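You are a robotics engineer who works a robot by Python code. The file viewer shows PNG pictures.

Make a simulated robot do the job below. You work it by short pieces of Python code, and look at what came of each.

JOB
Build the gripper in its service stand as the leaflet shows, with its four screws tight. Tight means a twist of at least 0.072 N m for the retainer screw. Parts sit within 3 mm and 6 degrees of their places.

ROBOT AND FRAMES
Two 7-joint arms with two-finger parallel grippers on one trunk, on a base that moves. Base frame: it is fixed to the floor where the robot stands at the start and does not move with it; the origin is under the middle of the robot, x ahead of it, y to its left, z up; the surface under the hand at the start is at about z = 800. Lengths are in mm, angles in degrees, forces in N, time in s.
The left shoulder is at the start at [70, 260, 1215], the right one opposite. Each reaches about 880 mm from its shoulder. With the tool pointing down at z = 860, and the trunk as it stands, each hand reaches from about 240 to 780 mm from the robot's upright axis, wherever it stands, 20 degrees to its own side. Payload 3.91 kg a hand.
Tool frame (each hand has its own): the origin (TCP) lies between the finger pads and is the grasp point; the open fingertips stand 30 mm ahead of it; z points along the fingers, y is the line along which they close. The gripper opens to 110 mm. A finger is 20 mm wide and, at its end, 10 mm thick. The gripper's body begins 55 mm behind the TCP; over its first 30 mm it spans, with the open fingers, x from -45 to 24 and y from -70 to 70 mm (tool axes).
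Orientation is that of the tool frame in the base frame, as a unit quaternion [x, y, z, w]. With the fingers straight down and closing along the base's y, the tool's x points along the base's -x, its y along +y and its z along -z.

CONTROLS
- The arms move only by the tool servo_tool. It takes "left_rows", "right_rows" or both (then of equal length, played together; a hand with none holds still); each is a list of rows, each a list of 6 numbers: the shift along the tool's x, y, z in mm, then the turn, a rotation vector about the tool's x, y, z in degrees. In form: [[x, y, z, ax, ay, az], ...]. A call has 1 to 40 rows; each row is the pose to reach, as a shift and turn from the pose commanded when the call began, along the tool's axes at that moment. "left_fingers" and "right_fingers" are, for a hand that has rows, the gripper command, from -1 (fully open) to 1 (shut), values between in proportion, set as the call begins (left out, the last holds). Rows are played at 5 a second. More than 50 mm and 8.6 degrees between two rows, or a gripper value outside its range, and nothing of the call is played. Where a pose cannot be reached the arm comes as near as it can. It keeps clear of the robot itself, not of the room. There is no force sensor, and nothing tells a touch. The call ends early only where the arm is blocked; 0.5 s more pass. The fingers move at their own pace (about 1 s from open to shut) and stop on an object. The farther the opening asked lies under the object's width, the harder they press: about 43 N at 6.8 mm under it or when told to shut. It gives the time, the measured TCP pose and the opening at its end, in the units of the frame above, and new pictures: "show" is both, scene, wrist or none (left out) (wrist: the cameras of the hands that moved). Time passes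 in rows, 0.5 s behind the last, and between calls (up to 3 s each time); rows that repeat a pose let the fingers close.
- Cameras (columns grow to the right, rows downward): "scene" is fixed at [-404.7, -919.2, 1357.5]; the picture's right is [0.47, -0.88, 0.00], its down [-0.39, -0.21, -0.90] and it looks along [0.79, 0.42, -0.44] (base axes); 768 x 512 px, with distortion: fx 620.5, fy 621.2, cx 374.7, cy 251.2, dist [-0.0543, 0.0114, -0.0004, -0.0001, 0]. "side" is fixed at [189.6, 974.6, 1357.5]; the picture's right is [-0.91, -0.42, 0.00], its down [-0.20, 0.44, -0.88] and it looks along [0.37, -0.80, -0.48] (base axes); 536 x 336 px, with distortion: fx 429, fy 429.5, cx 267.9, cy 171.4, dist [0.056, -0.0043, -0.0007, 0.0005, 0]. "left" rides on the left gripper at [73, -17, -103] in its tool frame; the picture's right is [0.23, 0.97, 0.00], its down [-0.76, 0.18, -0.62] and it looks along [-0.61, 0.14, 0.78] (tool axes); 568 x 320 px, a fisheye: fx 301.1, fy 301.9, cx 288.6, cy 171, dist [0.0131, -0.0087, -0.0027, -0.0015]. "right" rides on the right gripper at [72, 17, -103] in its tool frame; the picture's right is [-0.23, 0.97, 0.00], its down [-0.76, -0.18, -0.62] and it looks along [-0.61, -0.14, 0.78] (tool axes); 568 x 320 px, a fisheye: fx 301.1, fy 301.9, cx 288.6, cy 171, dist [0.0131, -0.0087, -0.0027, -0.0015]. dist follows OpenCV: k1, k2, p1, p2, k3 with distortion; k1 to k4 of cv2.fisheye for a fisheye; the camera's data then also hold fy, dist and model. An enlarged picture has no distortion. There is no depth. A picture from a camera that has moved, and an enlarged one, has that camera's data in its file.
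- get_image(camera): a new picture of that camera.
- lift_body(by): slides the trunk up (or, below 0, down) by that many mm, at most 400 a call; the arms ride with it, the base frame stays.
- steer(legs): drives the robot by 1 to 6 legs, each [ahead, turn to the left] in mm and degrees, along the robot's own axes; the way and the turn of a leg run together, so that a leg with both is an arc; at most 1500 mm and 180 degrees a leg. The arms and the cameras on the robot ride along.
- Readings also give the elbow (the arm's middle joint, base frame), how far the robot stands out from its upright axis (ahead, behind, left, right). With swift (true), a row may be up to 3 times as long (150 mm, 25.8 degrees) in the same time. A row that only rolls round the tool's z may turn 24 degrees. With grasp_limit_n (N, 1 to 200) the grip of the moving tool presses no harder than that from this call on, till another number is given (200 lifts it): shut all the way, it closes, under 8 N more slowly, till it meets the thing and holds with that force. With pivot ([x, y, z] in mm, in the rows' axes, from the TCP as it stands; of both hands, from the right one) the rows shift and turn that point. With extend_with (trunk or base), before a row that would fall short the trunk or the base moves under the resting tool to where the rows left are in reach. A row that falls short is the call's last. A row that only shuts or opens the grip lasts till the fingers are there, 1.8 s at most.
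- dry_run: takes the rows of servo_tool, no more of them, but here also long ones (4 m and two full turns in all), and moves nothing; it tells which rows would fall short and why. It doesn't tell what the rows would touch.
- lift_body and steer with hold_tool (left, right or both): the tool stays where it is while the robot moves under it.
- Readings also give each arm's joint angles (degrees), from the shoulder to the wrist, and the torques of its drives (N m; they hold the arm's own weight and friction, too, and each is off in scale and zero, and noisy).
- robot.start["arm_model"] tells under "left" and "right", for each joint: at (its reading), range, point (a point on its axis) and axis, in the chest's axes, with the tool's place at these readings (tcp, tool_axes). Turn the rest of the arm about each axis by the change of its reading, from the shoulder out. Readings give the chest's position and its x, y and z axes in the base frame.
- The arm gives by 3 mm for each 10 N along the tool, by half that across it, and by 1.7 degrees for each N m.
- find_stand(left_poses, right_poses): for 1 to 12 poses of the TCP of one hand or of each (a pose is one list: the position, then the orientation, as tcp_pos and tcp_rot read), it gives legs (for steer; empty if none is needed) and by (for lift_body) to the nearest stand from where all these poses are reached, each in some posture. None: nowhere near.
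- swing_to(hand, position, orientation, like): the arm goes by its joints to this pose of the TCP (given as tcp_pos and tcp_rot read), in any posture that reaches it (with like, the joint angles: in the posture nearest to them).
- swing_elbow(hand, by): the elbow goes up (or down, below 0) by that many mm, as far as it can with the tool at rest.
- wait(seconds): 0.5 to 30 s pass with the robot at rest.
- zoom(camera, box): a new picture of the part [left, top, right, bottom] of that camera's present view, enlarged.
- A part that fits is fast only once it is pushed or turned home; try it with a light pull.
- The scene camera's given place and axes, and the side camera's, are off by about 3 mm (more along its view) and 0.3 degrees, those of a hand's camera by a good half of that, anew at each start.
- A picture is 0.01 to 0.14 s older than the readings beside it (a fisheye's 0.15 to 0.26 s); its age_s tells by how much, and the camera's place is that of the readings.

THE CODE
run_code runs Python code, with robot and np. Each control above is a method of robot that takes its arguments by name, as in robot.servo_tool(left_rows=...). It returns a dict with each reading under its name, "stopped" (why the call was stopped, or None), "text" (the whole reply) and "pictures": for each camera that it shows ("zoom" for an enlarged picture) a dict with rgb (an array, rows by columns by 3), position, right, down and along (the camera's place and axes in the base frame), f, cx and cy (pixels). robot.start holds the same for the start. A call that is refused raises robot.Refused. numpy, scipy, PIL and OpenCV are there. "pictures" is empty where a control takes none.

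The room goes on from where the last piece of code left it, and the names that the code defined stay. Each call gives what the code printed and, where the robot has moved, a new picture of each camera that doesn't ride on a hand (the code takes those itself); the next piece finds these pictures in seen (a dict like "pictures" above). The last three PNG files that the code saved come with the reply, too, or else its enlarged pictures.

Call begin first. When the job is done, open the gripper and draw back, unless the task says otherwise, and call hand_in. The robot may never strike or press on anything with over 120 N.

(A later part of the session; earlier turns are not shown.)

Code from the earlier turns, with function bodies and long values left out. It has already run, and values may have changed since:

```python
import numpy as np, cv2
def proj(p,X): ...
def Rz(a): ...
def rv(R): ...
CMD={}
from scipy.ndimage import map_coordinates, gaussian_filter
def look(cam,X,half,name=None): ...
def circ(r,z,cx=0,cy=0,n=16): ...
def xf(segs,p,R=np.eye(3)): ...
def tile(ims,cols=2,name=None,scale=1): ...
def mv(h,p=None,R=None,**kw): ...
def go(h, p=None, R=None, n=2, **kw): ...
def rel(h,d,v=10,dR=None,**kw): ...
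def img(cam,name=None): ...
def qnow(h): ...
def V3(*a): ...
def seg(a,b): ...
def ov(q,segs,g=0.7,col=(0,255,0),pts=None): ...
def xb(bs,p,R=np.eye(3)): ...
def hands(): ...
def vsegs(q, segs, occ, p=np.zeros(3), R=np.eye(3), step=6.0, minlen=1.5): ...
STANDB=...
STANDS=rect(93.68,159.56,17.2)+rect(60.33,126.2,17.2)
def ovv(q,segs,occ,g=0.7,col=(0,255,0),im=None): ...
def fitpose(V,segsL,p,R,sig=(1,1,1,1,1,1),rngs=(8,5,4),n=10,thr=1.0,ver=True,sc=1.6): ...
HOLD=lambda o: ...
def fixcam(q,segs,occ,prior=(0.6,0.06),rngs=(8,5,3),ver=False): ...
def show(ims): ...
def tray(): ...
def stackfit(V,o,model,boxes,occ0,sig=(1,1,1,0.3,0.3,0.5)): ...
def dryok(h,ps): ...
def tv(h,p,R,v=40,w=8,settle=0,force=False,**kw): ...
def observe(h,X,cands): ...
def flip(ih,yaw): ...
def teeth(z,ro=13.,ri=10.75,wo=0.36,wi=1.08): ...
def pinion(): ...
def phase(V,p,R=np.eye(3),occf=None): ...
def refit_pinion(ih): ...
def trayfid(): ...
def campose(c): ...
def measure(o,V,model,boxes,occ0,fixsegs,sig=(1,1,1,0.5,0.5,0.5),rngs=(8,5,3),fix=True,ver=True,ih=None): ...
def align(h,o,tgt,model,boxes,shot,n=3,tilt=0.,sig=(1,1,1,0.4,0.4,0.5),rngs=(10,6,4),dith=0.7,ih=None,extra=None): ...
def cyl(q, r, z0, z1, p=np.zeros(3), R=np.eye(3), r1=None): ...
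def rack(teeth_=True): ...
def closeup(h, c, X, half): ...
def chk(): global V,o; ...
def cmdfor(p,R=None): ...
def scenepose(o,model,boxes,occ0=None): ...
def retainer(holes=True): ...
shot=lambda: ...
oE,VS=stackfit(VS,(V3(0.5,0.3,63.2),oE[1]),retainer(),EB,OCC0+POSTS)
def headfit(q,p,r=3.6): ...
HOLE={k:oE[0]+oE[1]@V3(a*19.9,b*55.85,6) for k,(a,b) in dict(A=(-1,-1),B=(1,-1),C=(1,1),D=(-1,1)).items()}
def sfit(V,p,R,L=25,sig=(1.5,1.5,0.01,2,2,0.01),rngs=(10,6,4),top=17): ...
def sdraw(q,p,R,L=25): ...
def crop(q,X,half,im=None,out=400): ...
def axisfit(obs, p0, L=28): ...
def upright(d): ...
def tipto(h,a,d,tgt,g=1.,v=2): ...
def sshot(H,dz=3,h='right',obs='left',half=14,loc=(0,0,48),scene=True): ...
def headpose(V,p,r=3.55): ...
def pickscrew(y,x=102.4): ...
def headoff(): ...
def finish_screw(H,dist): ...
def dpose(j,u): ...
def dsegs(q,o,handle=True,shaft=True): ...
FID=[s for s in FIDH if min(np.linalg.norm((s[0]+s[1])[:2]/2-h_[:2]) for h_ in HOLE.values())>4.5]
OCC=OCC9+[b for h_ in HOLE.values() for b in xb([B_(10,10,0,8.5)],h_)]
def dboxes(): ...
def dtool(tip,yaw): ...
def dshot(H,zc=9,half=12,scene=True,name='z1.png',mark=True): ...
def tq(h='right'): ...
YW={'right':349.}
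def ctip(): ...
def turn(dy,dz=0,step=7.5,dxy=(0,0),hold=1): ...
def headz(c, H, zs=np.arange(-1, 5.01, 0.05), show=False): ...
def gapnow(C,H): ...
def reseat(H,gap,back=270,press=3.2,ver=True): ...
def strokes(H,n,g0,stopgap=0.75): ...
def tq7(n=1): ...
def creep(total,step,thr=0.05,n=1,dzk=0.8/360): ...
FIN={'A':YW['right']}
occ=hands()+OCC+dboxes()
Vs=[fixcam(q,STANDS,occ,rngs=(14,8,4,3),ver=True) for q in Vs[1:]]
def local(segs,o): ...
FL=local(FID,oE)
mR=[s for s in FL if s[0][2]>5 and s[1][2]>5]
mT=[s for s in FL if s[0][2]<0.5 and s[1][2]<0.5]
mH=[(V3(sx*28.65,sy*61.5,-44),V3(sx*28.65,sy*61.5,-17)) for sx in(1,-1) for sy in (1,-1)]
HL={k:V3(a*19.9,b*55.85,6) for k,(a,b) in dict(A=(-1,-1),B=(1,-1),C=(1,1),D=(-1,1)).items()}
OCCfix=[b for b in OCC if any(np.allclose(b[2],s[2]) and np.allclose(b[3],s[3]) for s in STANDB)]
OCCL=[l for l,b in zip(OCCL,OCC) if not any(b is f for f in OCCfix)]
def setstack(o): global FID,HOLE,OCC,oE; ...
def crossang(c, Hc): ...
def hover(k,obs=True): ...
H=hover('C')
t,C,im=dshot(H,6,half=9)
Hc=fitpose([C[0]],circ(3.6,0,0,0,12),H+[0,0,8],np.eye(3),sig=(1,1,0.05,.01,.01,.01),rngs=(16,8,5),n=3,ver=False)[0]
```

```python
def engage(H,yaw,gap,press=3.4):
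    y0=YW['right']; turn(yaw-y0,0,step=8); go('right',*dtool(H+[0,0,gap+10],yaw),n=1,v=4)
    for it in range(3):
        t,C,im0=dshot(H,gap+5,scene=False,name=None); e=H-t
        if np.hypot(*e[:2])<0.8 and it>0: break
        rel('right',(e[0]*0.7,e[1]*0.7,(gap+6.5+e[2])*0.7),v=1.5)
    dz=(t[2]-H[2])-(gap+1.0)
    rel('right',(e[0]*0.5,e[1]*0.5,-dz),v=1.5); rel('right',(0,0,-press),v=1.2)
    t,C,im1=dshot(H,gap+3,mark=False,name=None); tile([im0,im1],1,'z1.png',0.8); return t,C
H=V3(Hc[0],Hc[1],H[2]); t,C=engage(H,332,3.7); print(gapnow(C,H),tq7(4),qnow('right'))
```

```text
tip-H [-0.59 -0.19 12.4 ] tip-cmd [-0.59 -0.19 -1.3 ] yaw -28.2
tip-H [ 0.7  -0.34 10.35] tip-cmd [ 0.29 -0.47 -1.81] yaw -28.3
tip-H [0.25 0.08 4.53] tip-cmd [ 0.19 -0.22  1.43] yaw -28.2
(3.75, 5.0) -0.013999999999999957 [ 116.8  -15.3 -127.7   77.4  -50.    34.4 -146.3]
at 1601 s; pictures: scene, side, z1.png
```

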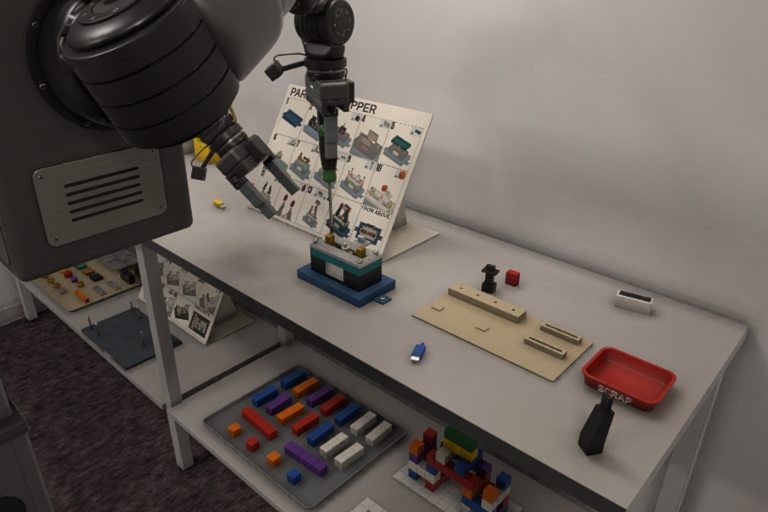

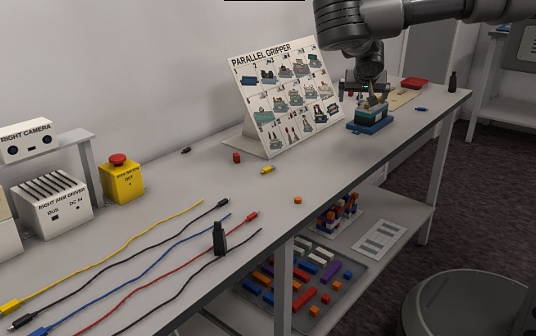

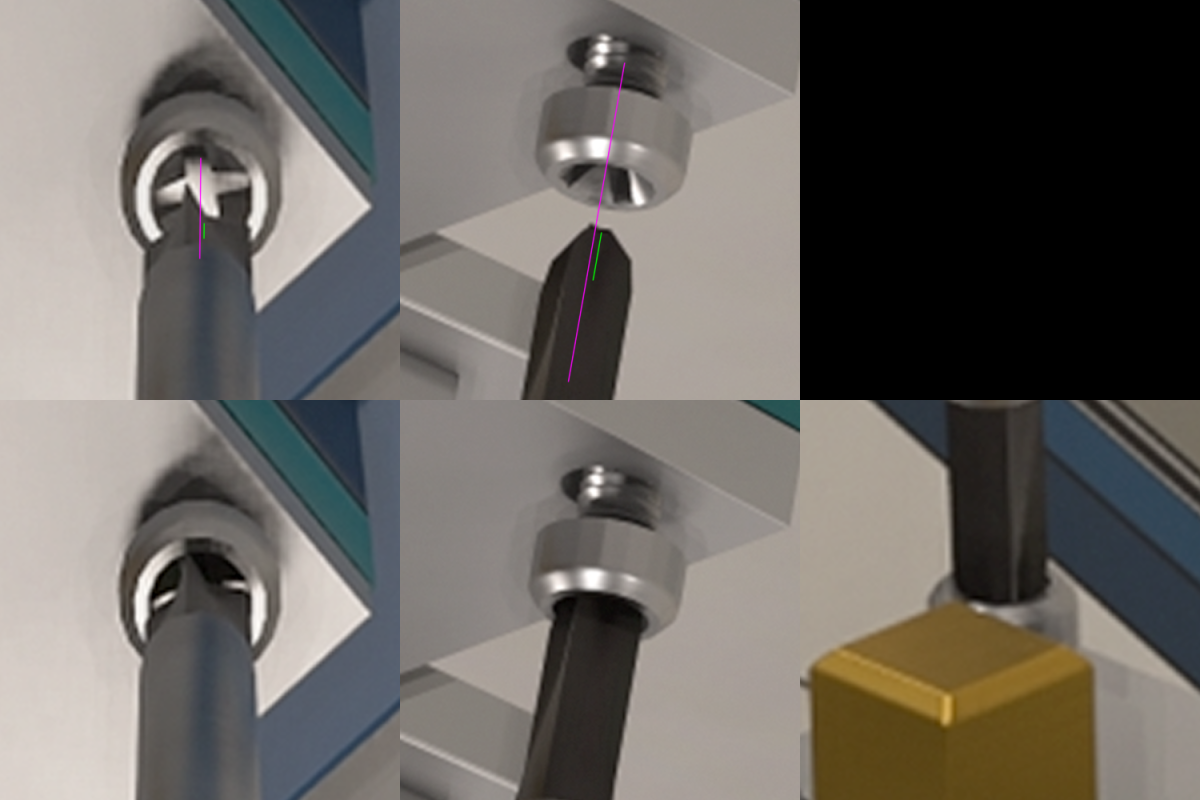

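```python
T7=-0.342
def strokes(H,n,g0):
    ims=[]; g=g0
    for k in range(n):
        tl=[]
        for i in range(3):
            turn(-90,-0.2); a=tq7(1)
            if abs(a)>0.05: a=tq7(4)
            tl.append(round(a,2))
            if abs(a)>0.05: print('torque!',tl,YW); return g-0.2*(i+1),ims,False
        t,C,imA=dshot(H,4,mark=False,name=None); g=g-0.6
        gg=headz(C[1],H,zs=np.arange(g-0.5,g+0.71,0.05)); print('  gap',gg,'expected %.2f'%g,'tq',tl); ims.append(imA)
        ok=abs(g-gg)<0.25 or g<0.6
        t,C,im0,im1=reseat(H,g,press=3.4)
        if not ok: print('gap not as expected'); ims.append(im1); return gg,ims,False
    return g,ims,True
g,ims,ok=strokes(H,6,3.75); tile(ims,2,'z1.png',0.5); print(g,ok)
```

```text
fixcam right [ 0.29  0.46 -2.55 -0.    0.01  0.05] 0.59 47
tip-H [0.04 0.41 3.77] tip-cmd [-0.03  0.11  1.27] yaw 62.3
  gap 3.15 expected 3.15 tq [0.02, 0.01, -0.05]
tip-H [0.6  0.01 9.51] tip-cmd [ 0.53 -0.29 -2.  ] yaw -28.0
tip-H [0.33 0.21 4.21] tip-cmd [ 0.57 -0.09  1.46] yaw -28.1
tip-H [-0.01  0.46  2.8 ] tip-cmd [0.22 0.16 0.65] yaw 62.1
  gap 2.55 expected 2.55 tq [0.0, 0.03, 0.03]
tip-H [ 0.18 -0.07  9.85] tip-cmd [ 0.42 -0.37 -1.3 ] yaw -28.1
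tip-H [0.46 0.09 3.56] tip-cmd [ 0.78 -0.24  2.11] yaw -28.1
tip-H [-0.03  0.57  2.38] tip-cmd [0.3  0.23 1.53] yaw 62.4
  gap 1.95 expected 1.95 tq [0.01, 0.0, 0.0]
tip-H [-0.65  0.39  8.52] tip-cmd [-0.32  0.05 -1.33] yaw -28.0
tip-H [0.49 0.05 2.87] tip-cmd [ 0.49 -0.09  1.98] yaw -28.0
tip-H [-0.01  0.64  1.77] tip-cmd [-0.    0.5   1.49] yaw 62.3
  gap 1.35 expected 1.35 tq [0.0, 0.01, 0.02]
tip-H [-0.   -0.38  6.72] tip-cmd [ 0.   -0.52 -2.56] yaw -28.2
tip-H [0.52 0.04 2.38] tip-cmd [ 0.53 -0.29  0.87] yaw -28.2
tip-H [0.04 0.65 1.1 ] tip-cmd [0.04 0.32 0.19] yaw 62.0
  gap 0.8 expected 0.75 tq [0.01, -0.02, 0.02]
tip-H [ 0.08 -0.35  8.26] tip-cmd [ 0.08 -0.68 -1.65] yaw -28.1
tip-H [ 0.58 -0.01  1.55] tip-cmd [ 0.62 -0.51  1.55] yaw -28.1
tip-H [0.04 0.55 0.83] tip-cmd [0.08 0.04 1.43] yaw 62.0
  gap 0.25 expected 0.15 tq [-0.04, 0.01, 0.01]
tip-H [1.3  0.03 5.98] tip-cmd [ 1.35 -0.47 -2.42] yaw -27.8
tip-H [0.25 1.19 6.77] tip-cmd [ 1.21  0.71 -1.63] yaw -27.8
tip-H [0.6  0.   1.06] tip-cmd [1.68 0.12 1.69] yaw -27.8
0.1499999999999997 True
at 1735 s; pictures: scene, side, z1.png
```

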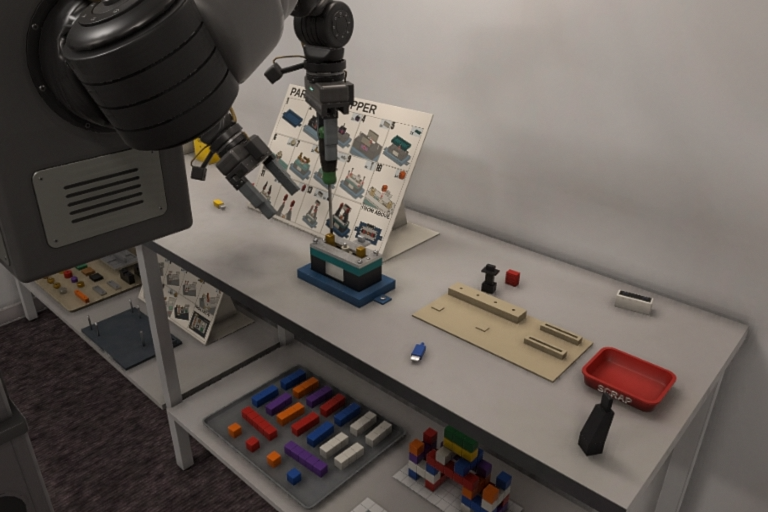

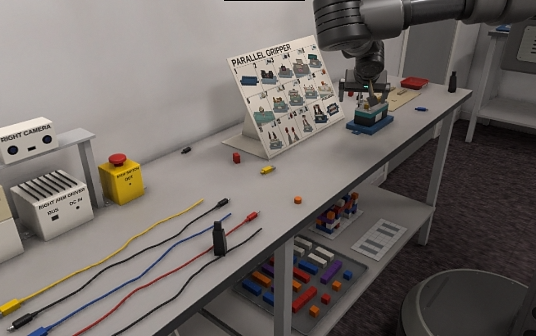

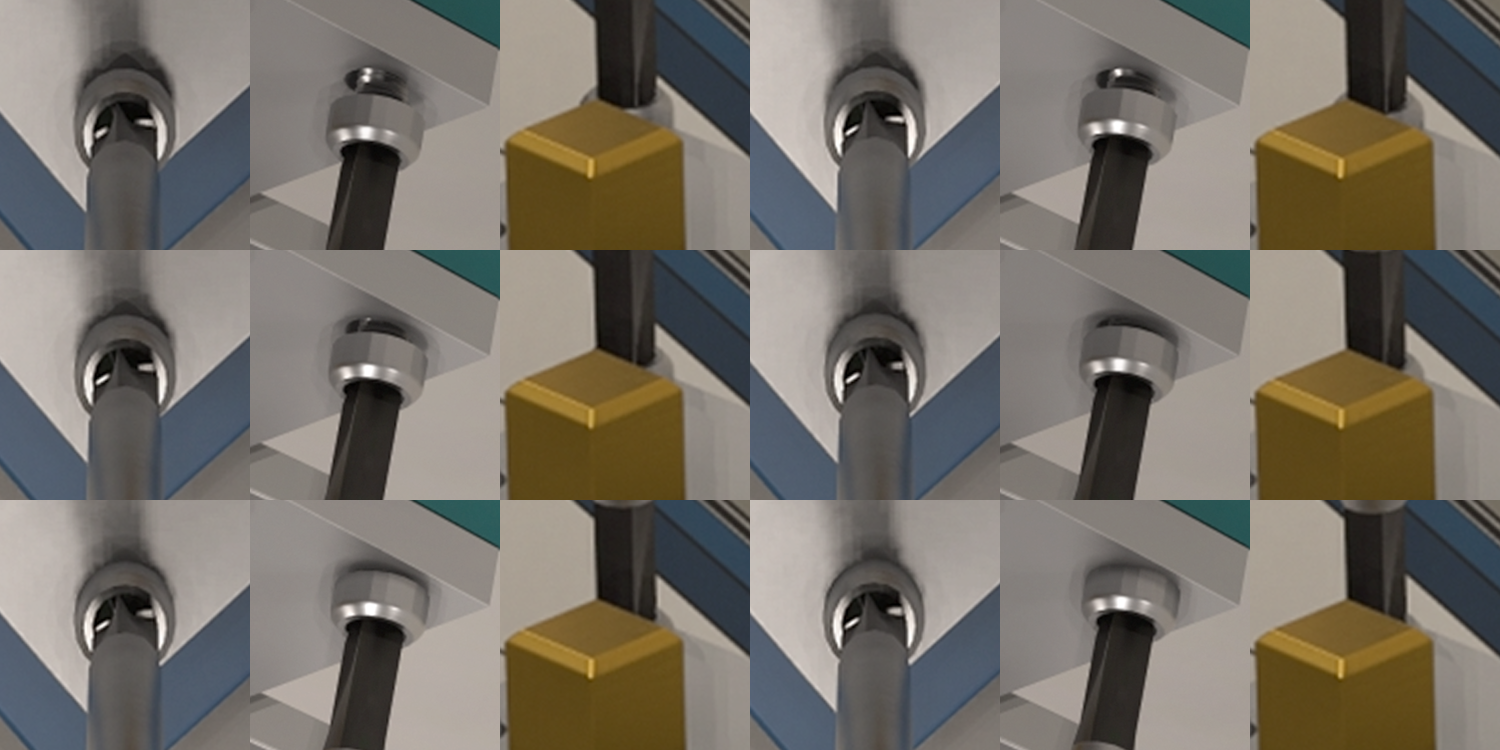

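```python
turn(-90,-0.2); print(tq7(3))
dn,a=creep(180,15,thr=0.115,n=4); t,C,im2=dshot(H,4,mark=False); print(YW,tq7(8))
```

```text
-0.0013333333333332975
creep [(15, -0.001), (30, 0.01), (45, 0.012), (60, 0.024), (75, 0.025), (90, 0.047), (105, 0.052), (120, 0.082), (135, 0.09), (150, 0.095), (165, 0.102), (180, 0.132)]
tip-H [-0.21  0.52  0.94] tip-cmd [0.87 0.63 2.16] yaw 62.5
{'right': 62.0} 0.11075000000000002
at 1776 s; pictures: scene, side, z1.png
```

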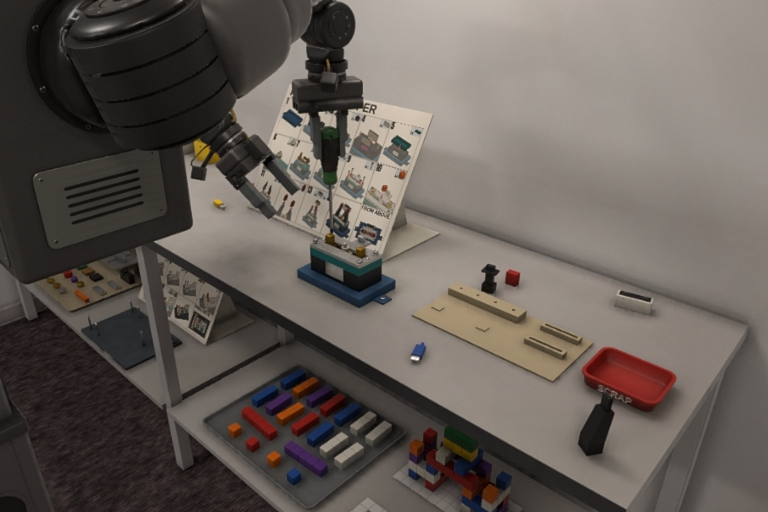

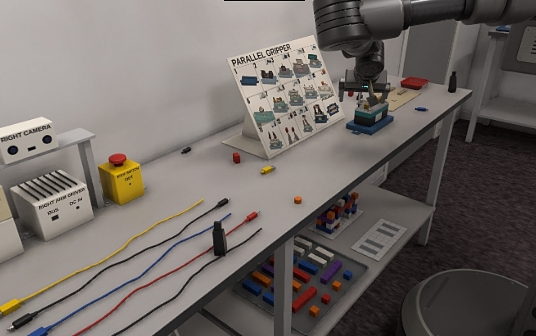

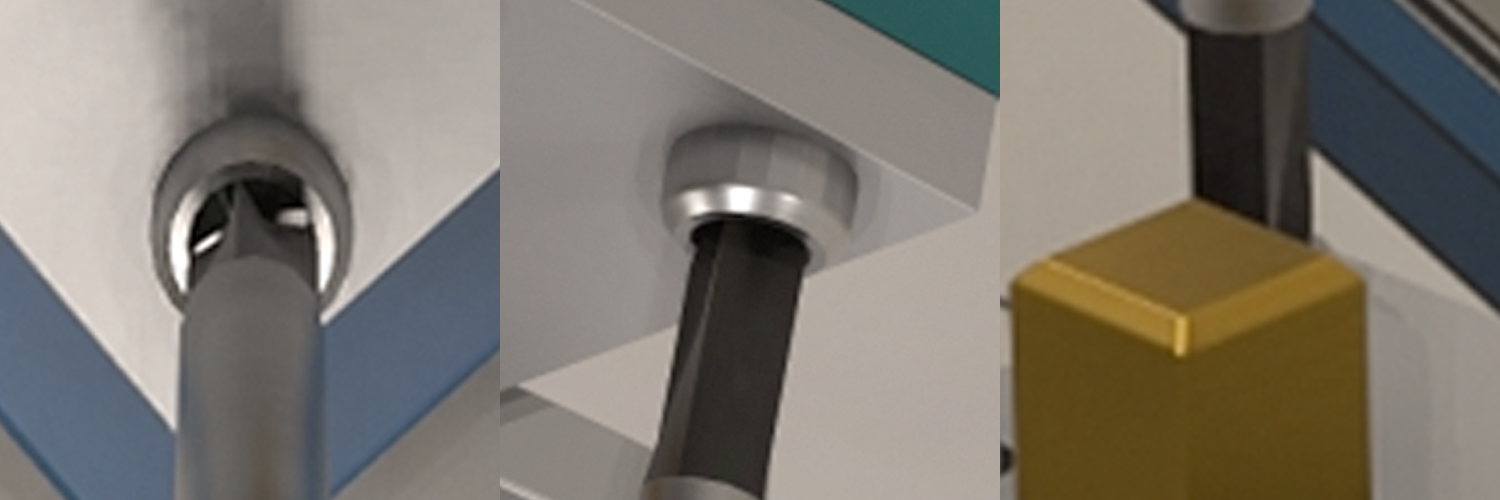

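```python
def done_screw(k,extra):
    turn(-extra,0); a=tq7(10); FIN[k]=YW['right']; turn(1.5,0); mv('right',CMD['right'][0]+[0,0,22],v=4,free=False); f=tq7(8); print(k,'final',a,'free',f); return a-f
TQ={'A':0.14}; TQ['C']=done_screw('C',10)
def restack():
    V=[look('right',V3(0,0,60),85),look('left',V3(0,0,50),80),look('scene',V3(0,0,45),75)]
    occ=hands()+OCC+dboxes(); V=[fixcam(q,STANDS,occ,rngs=(14,8,4,3)) for q in V]
    o=fitpose(V,[vsegs(q,FL,occ,*oE) for q in V],*oE,n=5,sig=(1,1,0.1,0.02,0.02,1),rngs=(6,4,3)); setstack(o); print('stack',o[0],rv(o[1])); return V
def tocross(k,obsX=None,cands=[(-60,42,250,24),(-60,38,260,24),(-50,38,260,24)],first='right'):
    H=hover(k)
    if first=='left': observe('left',H+[0,0,10],cands)
    tv('right',*dtool(H+[0,0,55],90)); YW['right']=90.
    if first!='left': observe('left',H+[0,0,10],cands)
    restack(); H=HOLE[k]; go('right',*dtool(H+[0,0,32],90),n=1,v=8)
    t,C,im=dshot(H,6,half=9); Hc=fitpose([C[0]],circ(3.6,0,0,0,12),H+[0,0,8],np.eye(3),sig=(1,1,0.05,.01,.01,.01),rngs=(16,8,5),n=3,ver=False)[0]
    print(Hc-H,crossang(C[0],Hc),gapnow(C,H)); return V3(Hc[0],Hc[1],H[2])
H=tocross('B',cands=[(-40,42,270,24),(-45,38,280,24),(-35,38,280,24)])
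```

```text
C final 0.15800000000000003 free -0.0004999999999999449
observer (-40, 42, 270, 24) [-75.15  23.11 160.57]
fit d [ 0.16  0.1  -0.4   0.   -0.01 -0.36] n 604 med 0.53 inl 0.78
stack [ 0.13 -0.85 62.72] [ 0.   -0.01 -0.21]
tip-H [-0.75  0.34 30.8 ] tip-cmd [-0.75  0.34 -1.2 ] yaw 90.2
[0.2  0.03 8.  ] (np.float64(53.75287909870652), np.float64(37.603266646931964)) (1.5, 4.0)
at 1794 s; pictures: scene, side, z1.png
```

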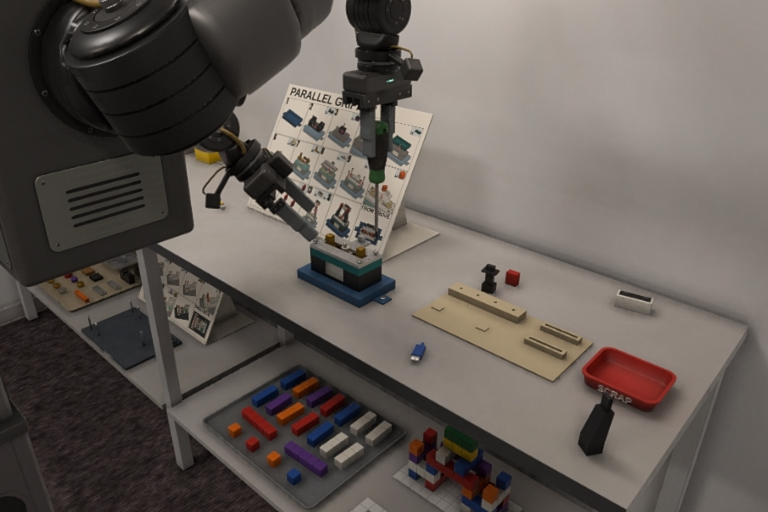

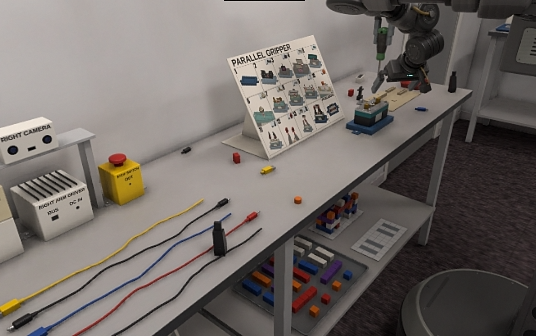

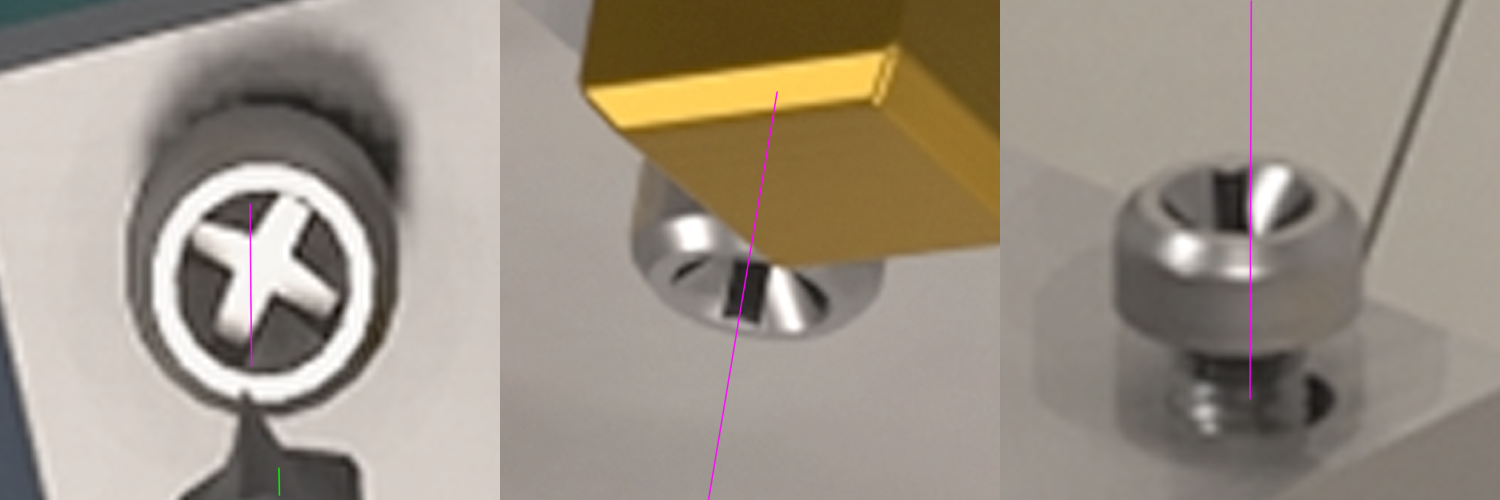

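```python
H=HOLE['B']+V3(-0.43,0.2,0.2); t,C=engage(H,323,3.75); print(gapnow(C,H),tq7(4),qnow('right'))
```

```text
tip-H [-0.56  0.36 12.33] tip-cmd [-0.56  0.36 -1.42] yaw -37.1
tip-H [ 0.43 -0.43 10.46] tip-cmd [ 0.03 -0.17 -1.84] yaw -37.2
tip-H [0.76 0.19 4.15] tip-cmd [0.58 0.23 0.96] yaw -37.1
(1.6, 3.95) -0.005500000000000005 [ 119.8    0.3 -129.7   94.2  -48.4   26.9 -140.4]
at 1809 s; pictures: scene, side, z1.png
```

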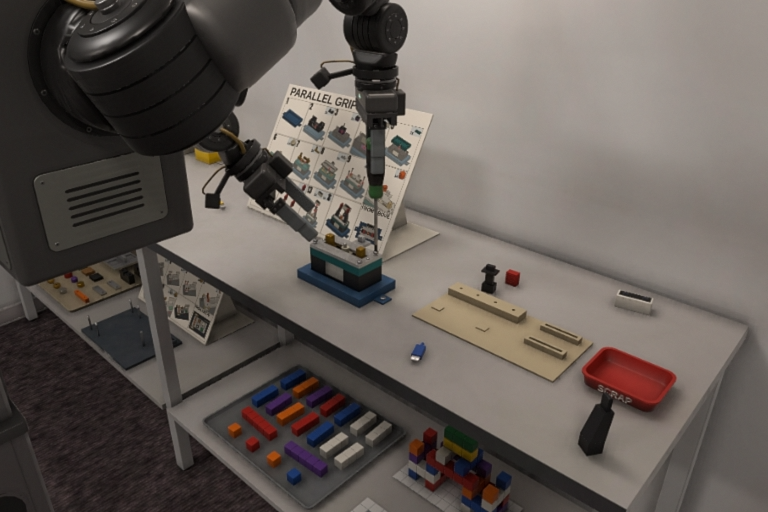

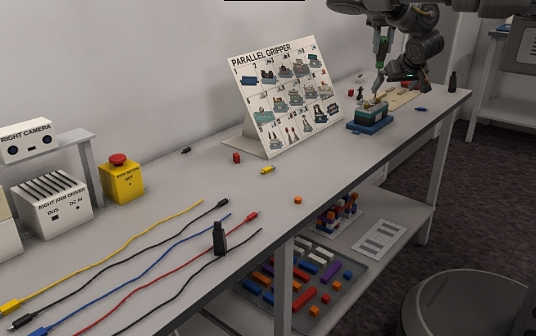

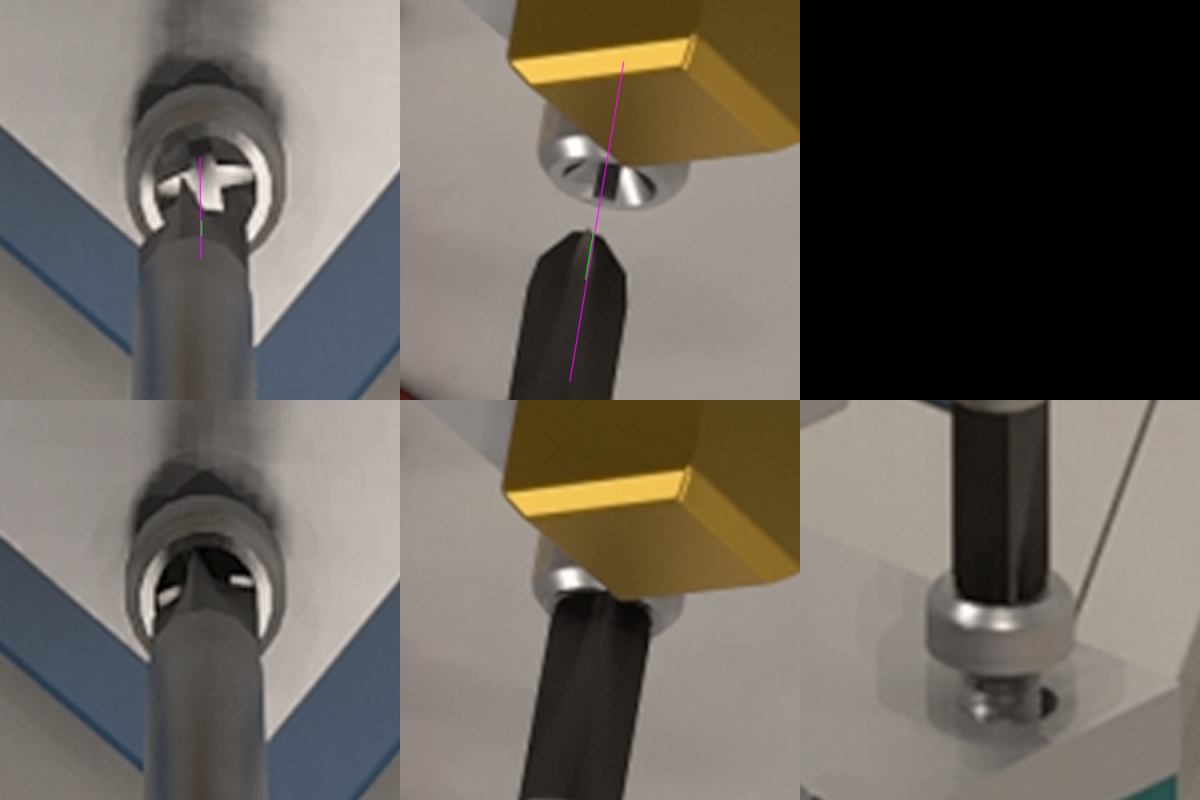

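```python
tipT=V3(-1.72,0.25,183.0)
def strokes(H,n,g0,ci=1,off=0.):
    ims=[]; g=g0
    for k in range(n):
        tl=[]
        for i in range(3):
            turn(-90,-0.2); a=tq7(1)
            if abs(a)>0.045: a=tq7(5)
            tl.append(round(a,2))
            if abs(a)>0.045: print('torque!',tl,YW); return g-0.2*(i+1),ims,False
        t,C,imA=dshot(H,4,mark=False,name=None); g=g-0.6
        gg=headz(C[ci],H,zs=np.arange(g-0.5,g+0.71,0.05)+off)-off; print('  gap %.2f'%gg,'expected %.2f'%g,'tq',tl); ims.append(imA)
        ok=abs(g-gg)<0.25 or g<0.6
        t,C,im0,im1=reseat(H,g,press=3.4)
        if not ok: print('gap not as expected'); ims.append(im1); return gg,ims,False
    return g,ims,True
g,ims,ok=strokes(H,6,3.75,2,0.2); tile(ims,2,'z2.png',0.5); print(g,ok)
if ok:
    turn(-60,-0.13); print(tq7(3)); dn,a=creep(180,15,thr=0.095,n=4); t,C,im2=dshot(H,4,mark=False); print(YW,tq7(8))
```

```text
tip-H [-0.08  0.35  4.98] tip-cmd [0.25 0.36 2.39] yaw 53.4
  gap 3.20 expected 3.15 tq [0.03, 0.02, 0.02]
tip-H [-0.04 -0.1   9.65] tip-cmd [ 0.29 -0.09 -1.94] yaw -37.0
tip-H [0.32 0.   3.42] tip-cmd [ 0.63 -0.04  0.73] yaw -37.1
tip-H [0.13 0.4  3.97] tip-cmd [0.45 0.36 1.88] yaw 53.1
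  gap 2.60 expected 2.55 tq [-0.01, 0.0, 0.0]
tip-H [ 0.39 -0.24 10.64] tip-cmd [ 0.71 -0.28 -0.45] yaw -37.1
tip-H [0.27 0.22 3.1 ] tip-cmd [0.78 0.06 2.5 ] yaw -36.7
tip-H [0.09 0.38 3.3 ] tip-cmd [0.6  0.22 3.3 ] yaw 53.2
  gap 2.00 expected 1.95 tq [0.03, 0.01, 0.02]
tip-H [ 0.28 -0.67  7.61] tip-cmd [ 0.79 -0.83 -1.39] yaw -37.0
tip-H [0.28 0.26 2.57] tip-cmd [ 0.93 -0.24  1.63] yaw -36.9
tip-H [0.06 0.34 2.94] tip-cmd [ 0.71 -0.15  2.6 ] yaw 53.1
  gap 1.40 expected 1.35 tq [0.0, -0.02, 0.04]
tip-H [ 0.15 -0.17  8.08] tip-cmd [ 0.79 -0.67 -1.26] yaw -37.0
tip-H [0.27 0.23 2.16] tip-cmd [ 1.   -0.35  1.96] yaw -37.0
tip-H [0.09 0.34 2.44] tip-cmd [ 0.81 -0.24  2.83] yaw 53.2
  gap 0.80 expected 0.75 tq [-0.04, 0.03, 0.0]
tip-H [-0.7  -0.64  7.73] tip-cmd [ 0.02 -1.22 -0.88] yaw -37.0
tip-H [-0.07  0.62  7.93] tip-cmd [ 0.16 -0.41 -0.67] yaw -37.0
tip-H [0.36 0.14 1.17] tip-cmd [ 0.55 -0.58  2.15] yaw -37.0
tip-H [0.11 0.41 1.74] tip-cmd [ 0.31 -0.31  3.31] yaw 53.4
  gap 0.15 expected 0.15 tq [0.0, 0.03, 0.0]
tip-H [0.55 0.7  6.13] tip-cmd [ 0.75 -0.02 -1.3 ] yaw -37.0
tip-H [0.37 0.19 0.74] tip-cmd [ 0.84 -0.18  1.69] yaw -37.0
0.1499999999999997 True
0.008666666666666711
creep [(15, 0.005), (30, 0.01), (45, 0.007), (60, -0.001), (75, -0.006), (90, -0.008), (105, 0.005), (120, 0.012), (135, -0.0), (150, 0.022), (165, 0.034), (180, 0.059)]
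tip-H [0.13 0.56 0.81] tip-cmd [0.6  0.19 2.29] yaw 83.4
{'right': 83.0} 0.043250000000000066
at 1982 s; pictures: scene, side, z2.png, z1.png
```

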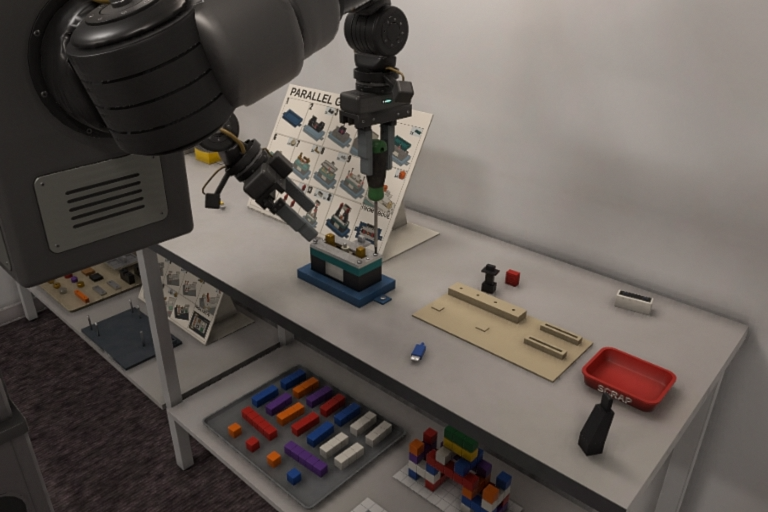

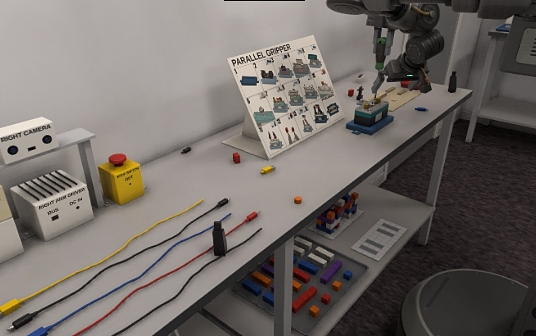

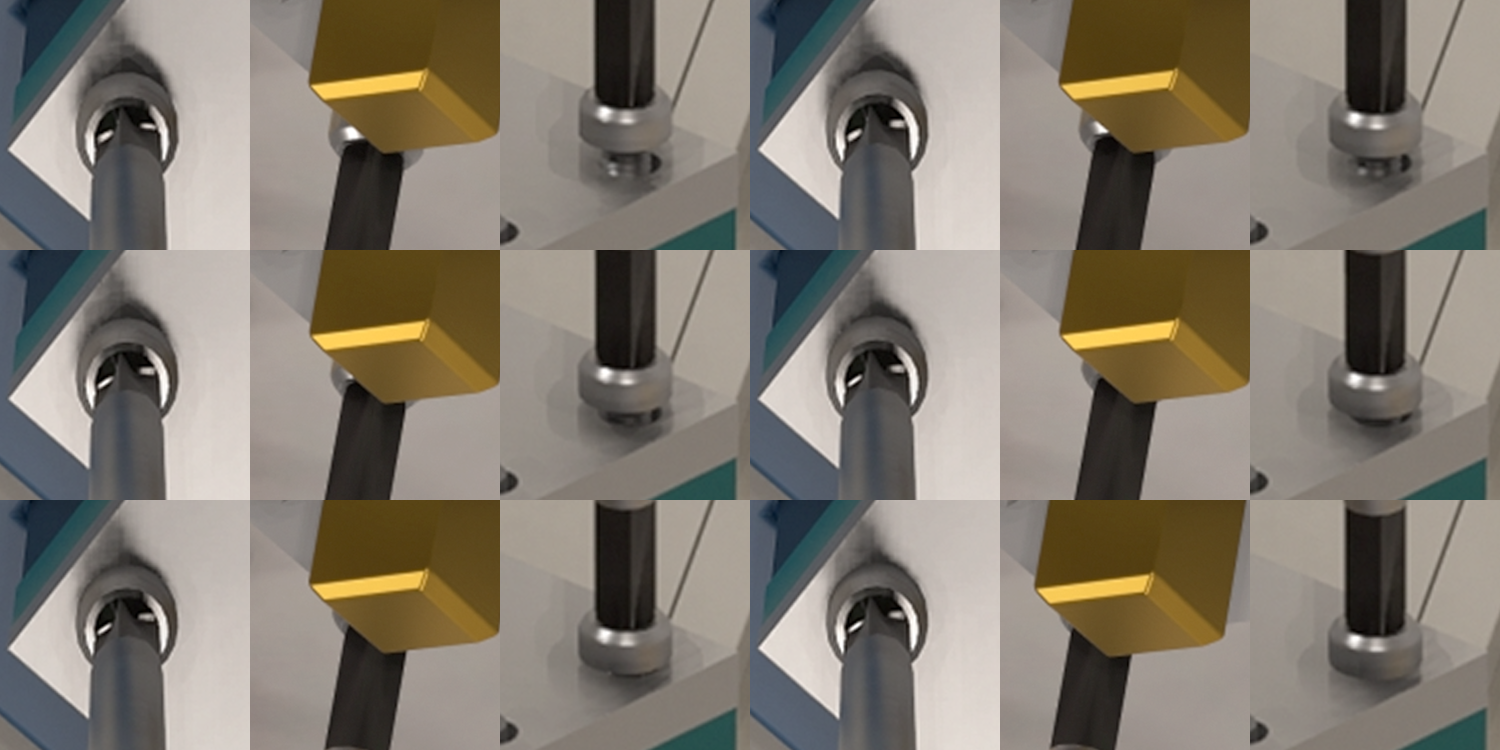

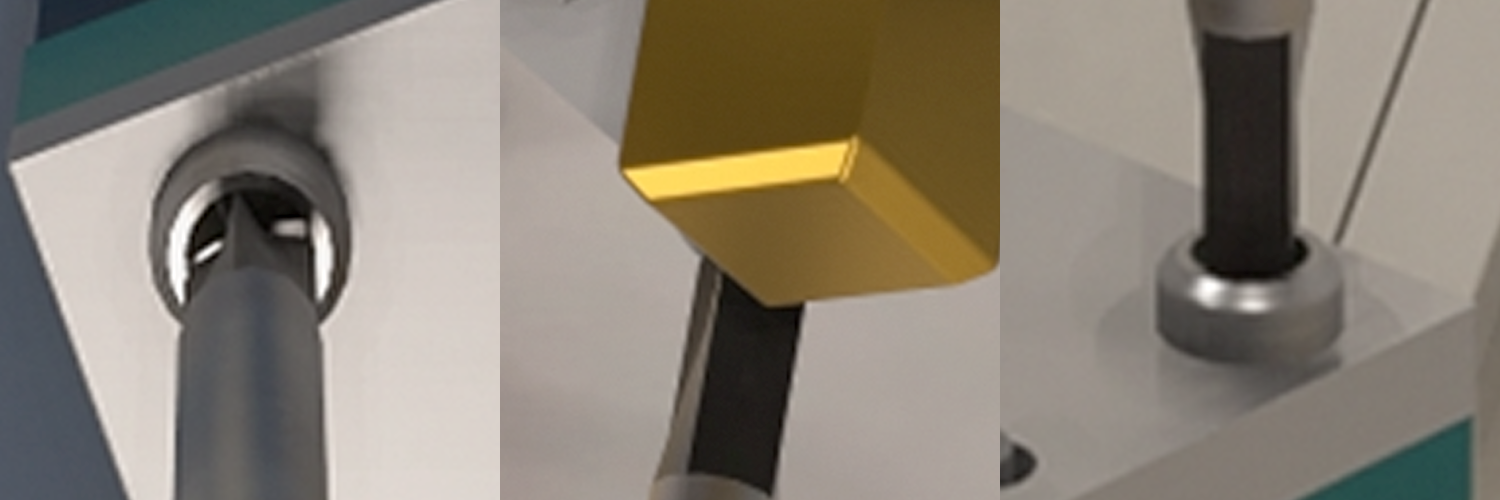

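```python
t,C,im0,im1=reseat(H,-0.3,back=180,press=3.6)
dn,a=creep(120,10,thr=0.112,n=5); t,C,im2=dshot(H,4,mark=False,name=None); print(YW,tq7(10)); tile([im1,im2],1,'z1.png',0.8)
```

```text
tip-H [-0.98 -0.55  7.63] tip-cmd [-0.51 -0.92  0.12] yaw -97.0
tip-H [-0.4  -0.55  7.6 ] tip-cmd [-0.61 -1.3   0.08] yaw -97.0
tip-H [0.12 0.15 1.1 ] tip-cmd [-0.29 -0.88  4.08] yaw -97.0
creep [(10, 0.078), (20, 0.088), (30, 0.08), (40, 0.092), (50, 0.102), (60, 0.125)]
tip-H [-0.37  0.05  0.61] tip-cmd [-0.78 -0.98  3.73] yaw -156.3
{'right': 203.0} 0.101
at 2023 s; pictures: scene, side, z1.png
```

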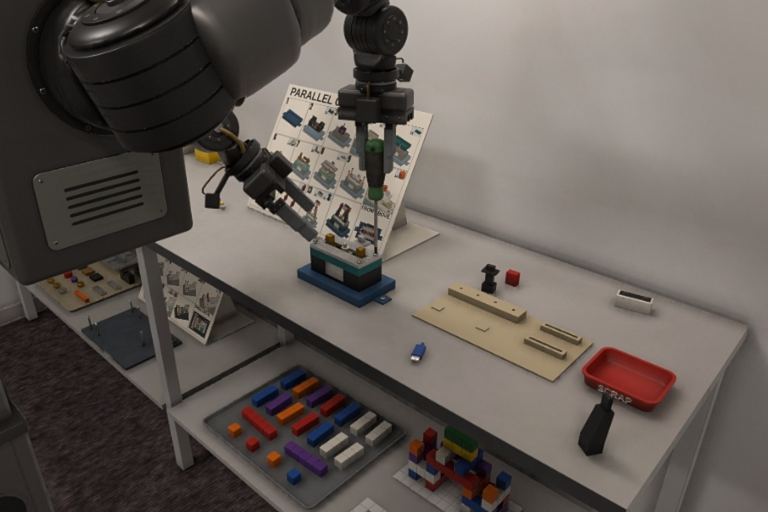

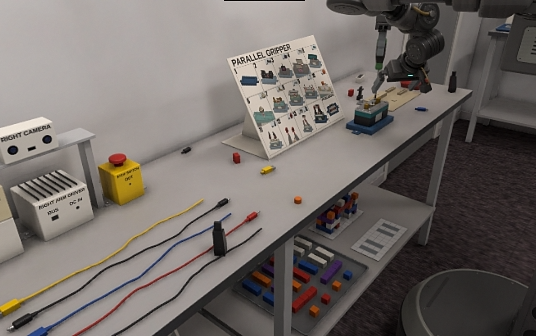

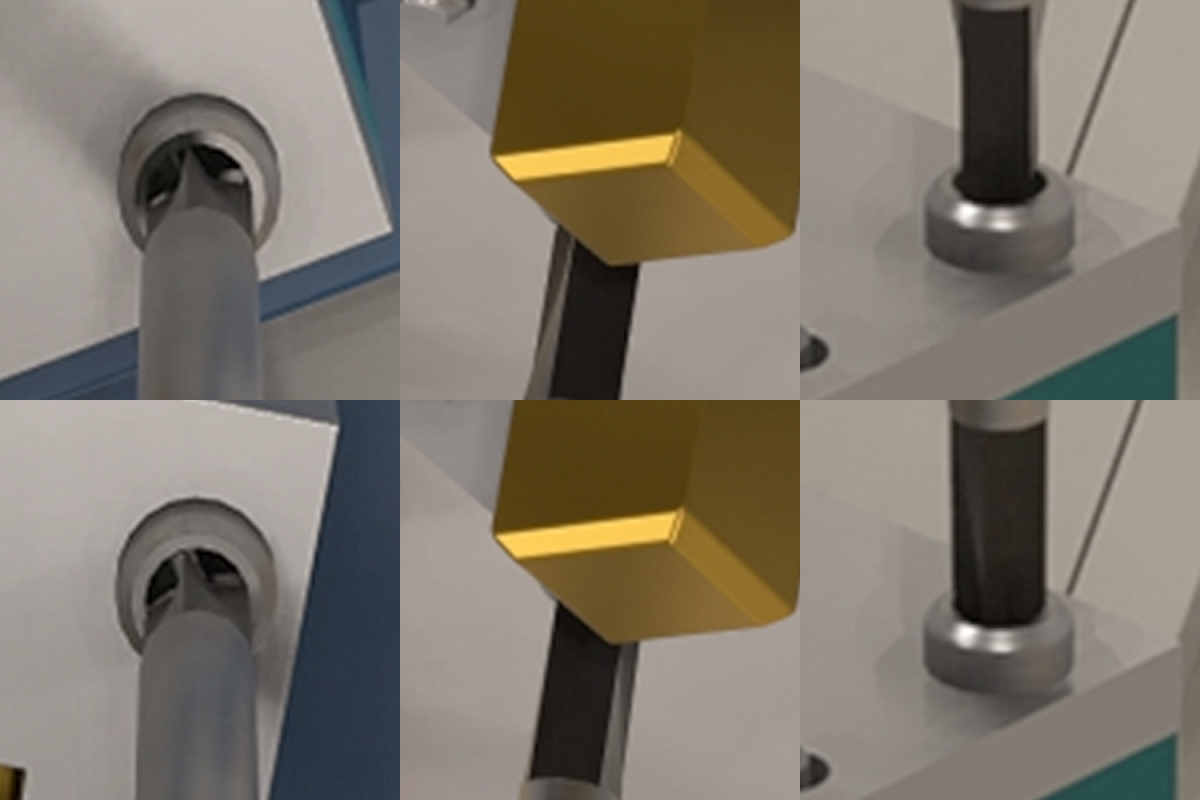

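```python
turn(-10,0); print(tq7(6)); TQ['B']=done_screw('B',10)
mv('right',CMD['right'][0]+[0,0,30],v=10); turn(90-YW['right'],0,step=8)
H=tocross('D',first='left')
```

```text
0.1586666666666667
B final 0.16100000000000003 free -0.007999999999999952
observer (-60, 42, 250, 24) [-72.54 146.84 152.03]
look: outside [260.58  -8.93]
fit d [-0.09  0.3  -0.12  0.01 -0.    0.01] n 536 med 0.59 inl 0.83
stack [ 0.04 -0.55 62.6 ] [ 0.01 -0.01 -0.2 ]
tip-H [-1.75  0.2  31.39] tip-cmd [-1.75  0.2  -0.61] yaw 89.8
[0.2  0.19 8.01] (np.float64(52.38559541355018), np.float64(91.3890112584111)) (3.85, 4.2)
at 2048 s; pictures: scene, side, z1.png
```

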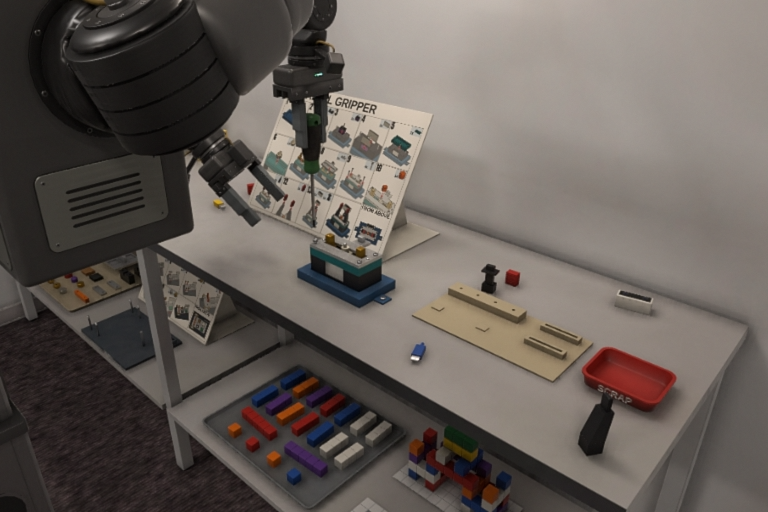

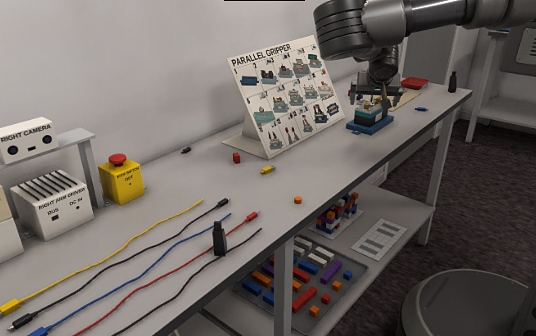

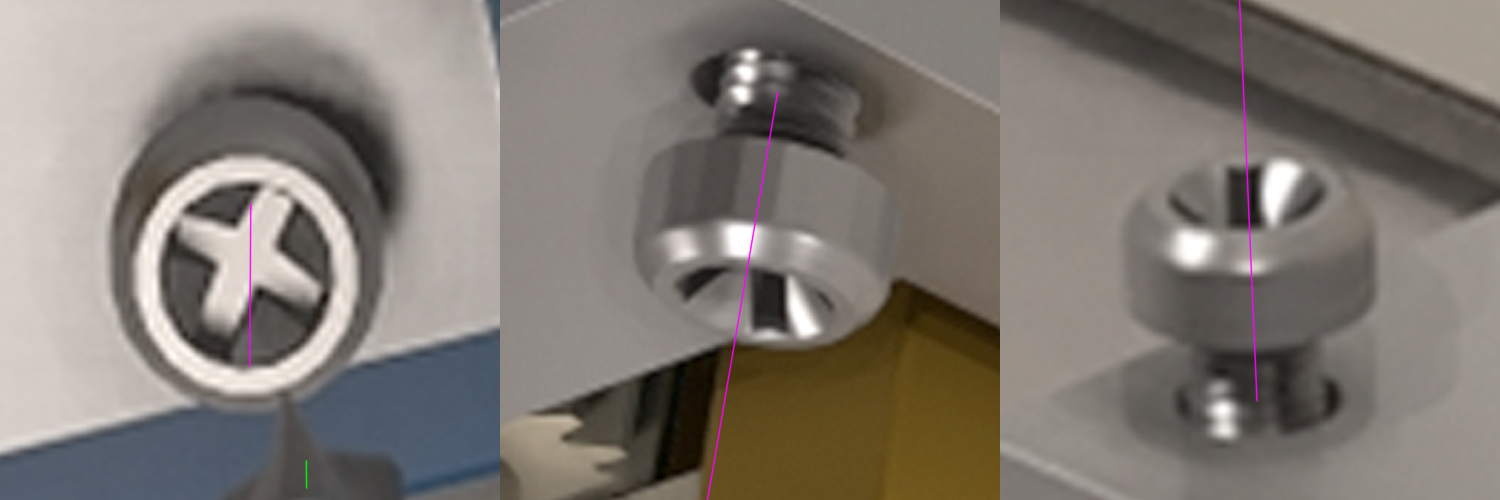

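```python
HD=H
rel('right',(0,0,30),v=10); ims=[]
for k in 'ABC':
    q=look('right',HOLE[k]+[0,0,4],45); q=fixcam(q,FID,hands()+OCC+dboxes(),rngs=(20,10,4,3)); c=crop(q,HOLE[k]+[0,0,4],7,out=450)
    Hc=fitpose([c],circ(3.6,0,0,0,12),HOLE[k]+[0,0,3.9],np.eye(3),sig=(1,1,0.05,.01,.01,.01),rngs=(22,10,5),n=3,ver=False)[0]
    a=crossang(c,Hc); print(k,Hc-HOLE[k],a,'driver end',FIN[k]%90)
    sg=[seg(Hc+Rz(FIN[k]-2+90*i)@V3(3,0,0),Hc+Rz(FIN[k]-2+90*i)@V3(5,0,0)) for i in range(4)]
    ims.append(ov(c,sg,0.8,(255,0,255)))
tile(ims,3,'z1.png')
```

```text
look: outside [260.64 -60.26]
Traceback (most recent call last):
  File "code181", line 5, in <module>
    Hc=fitpose([c],circ(3.6,0,0,0,12),HOLE[k]+[0,0,3.9],np.eye(3),sig=(1,1,0.05,.01,.01,.01),rngs=(22,10,5),n=3,ver=False)[0]
       ~~~~~~~^^^^^^^^^^^^^^^^^^^^^^^^^^^^^^^^^^^^^^^^^^^^^^^^^^^^^^^^^^^^^^^^^^^^^^^^^^^^^^^^^^^^^^^^^^^^^^^^^^^^^^^^^^^^
ValueError: need at least one array to concatenate
at 2050 s; pictures: scene, side, 2783_zoom.png
```

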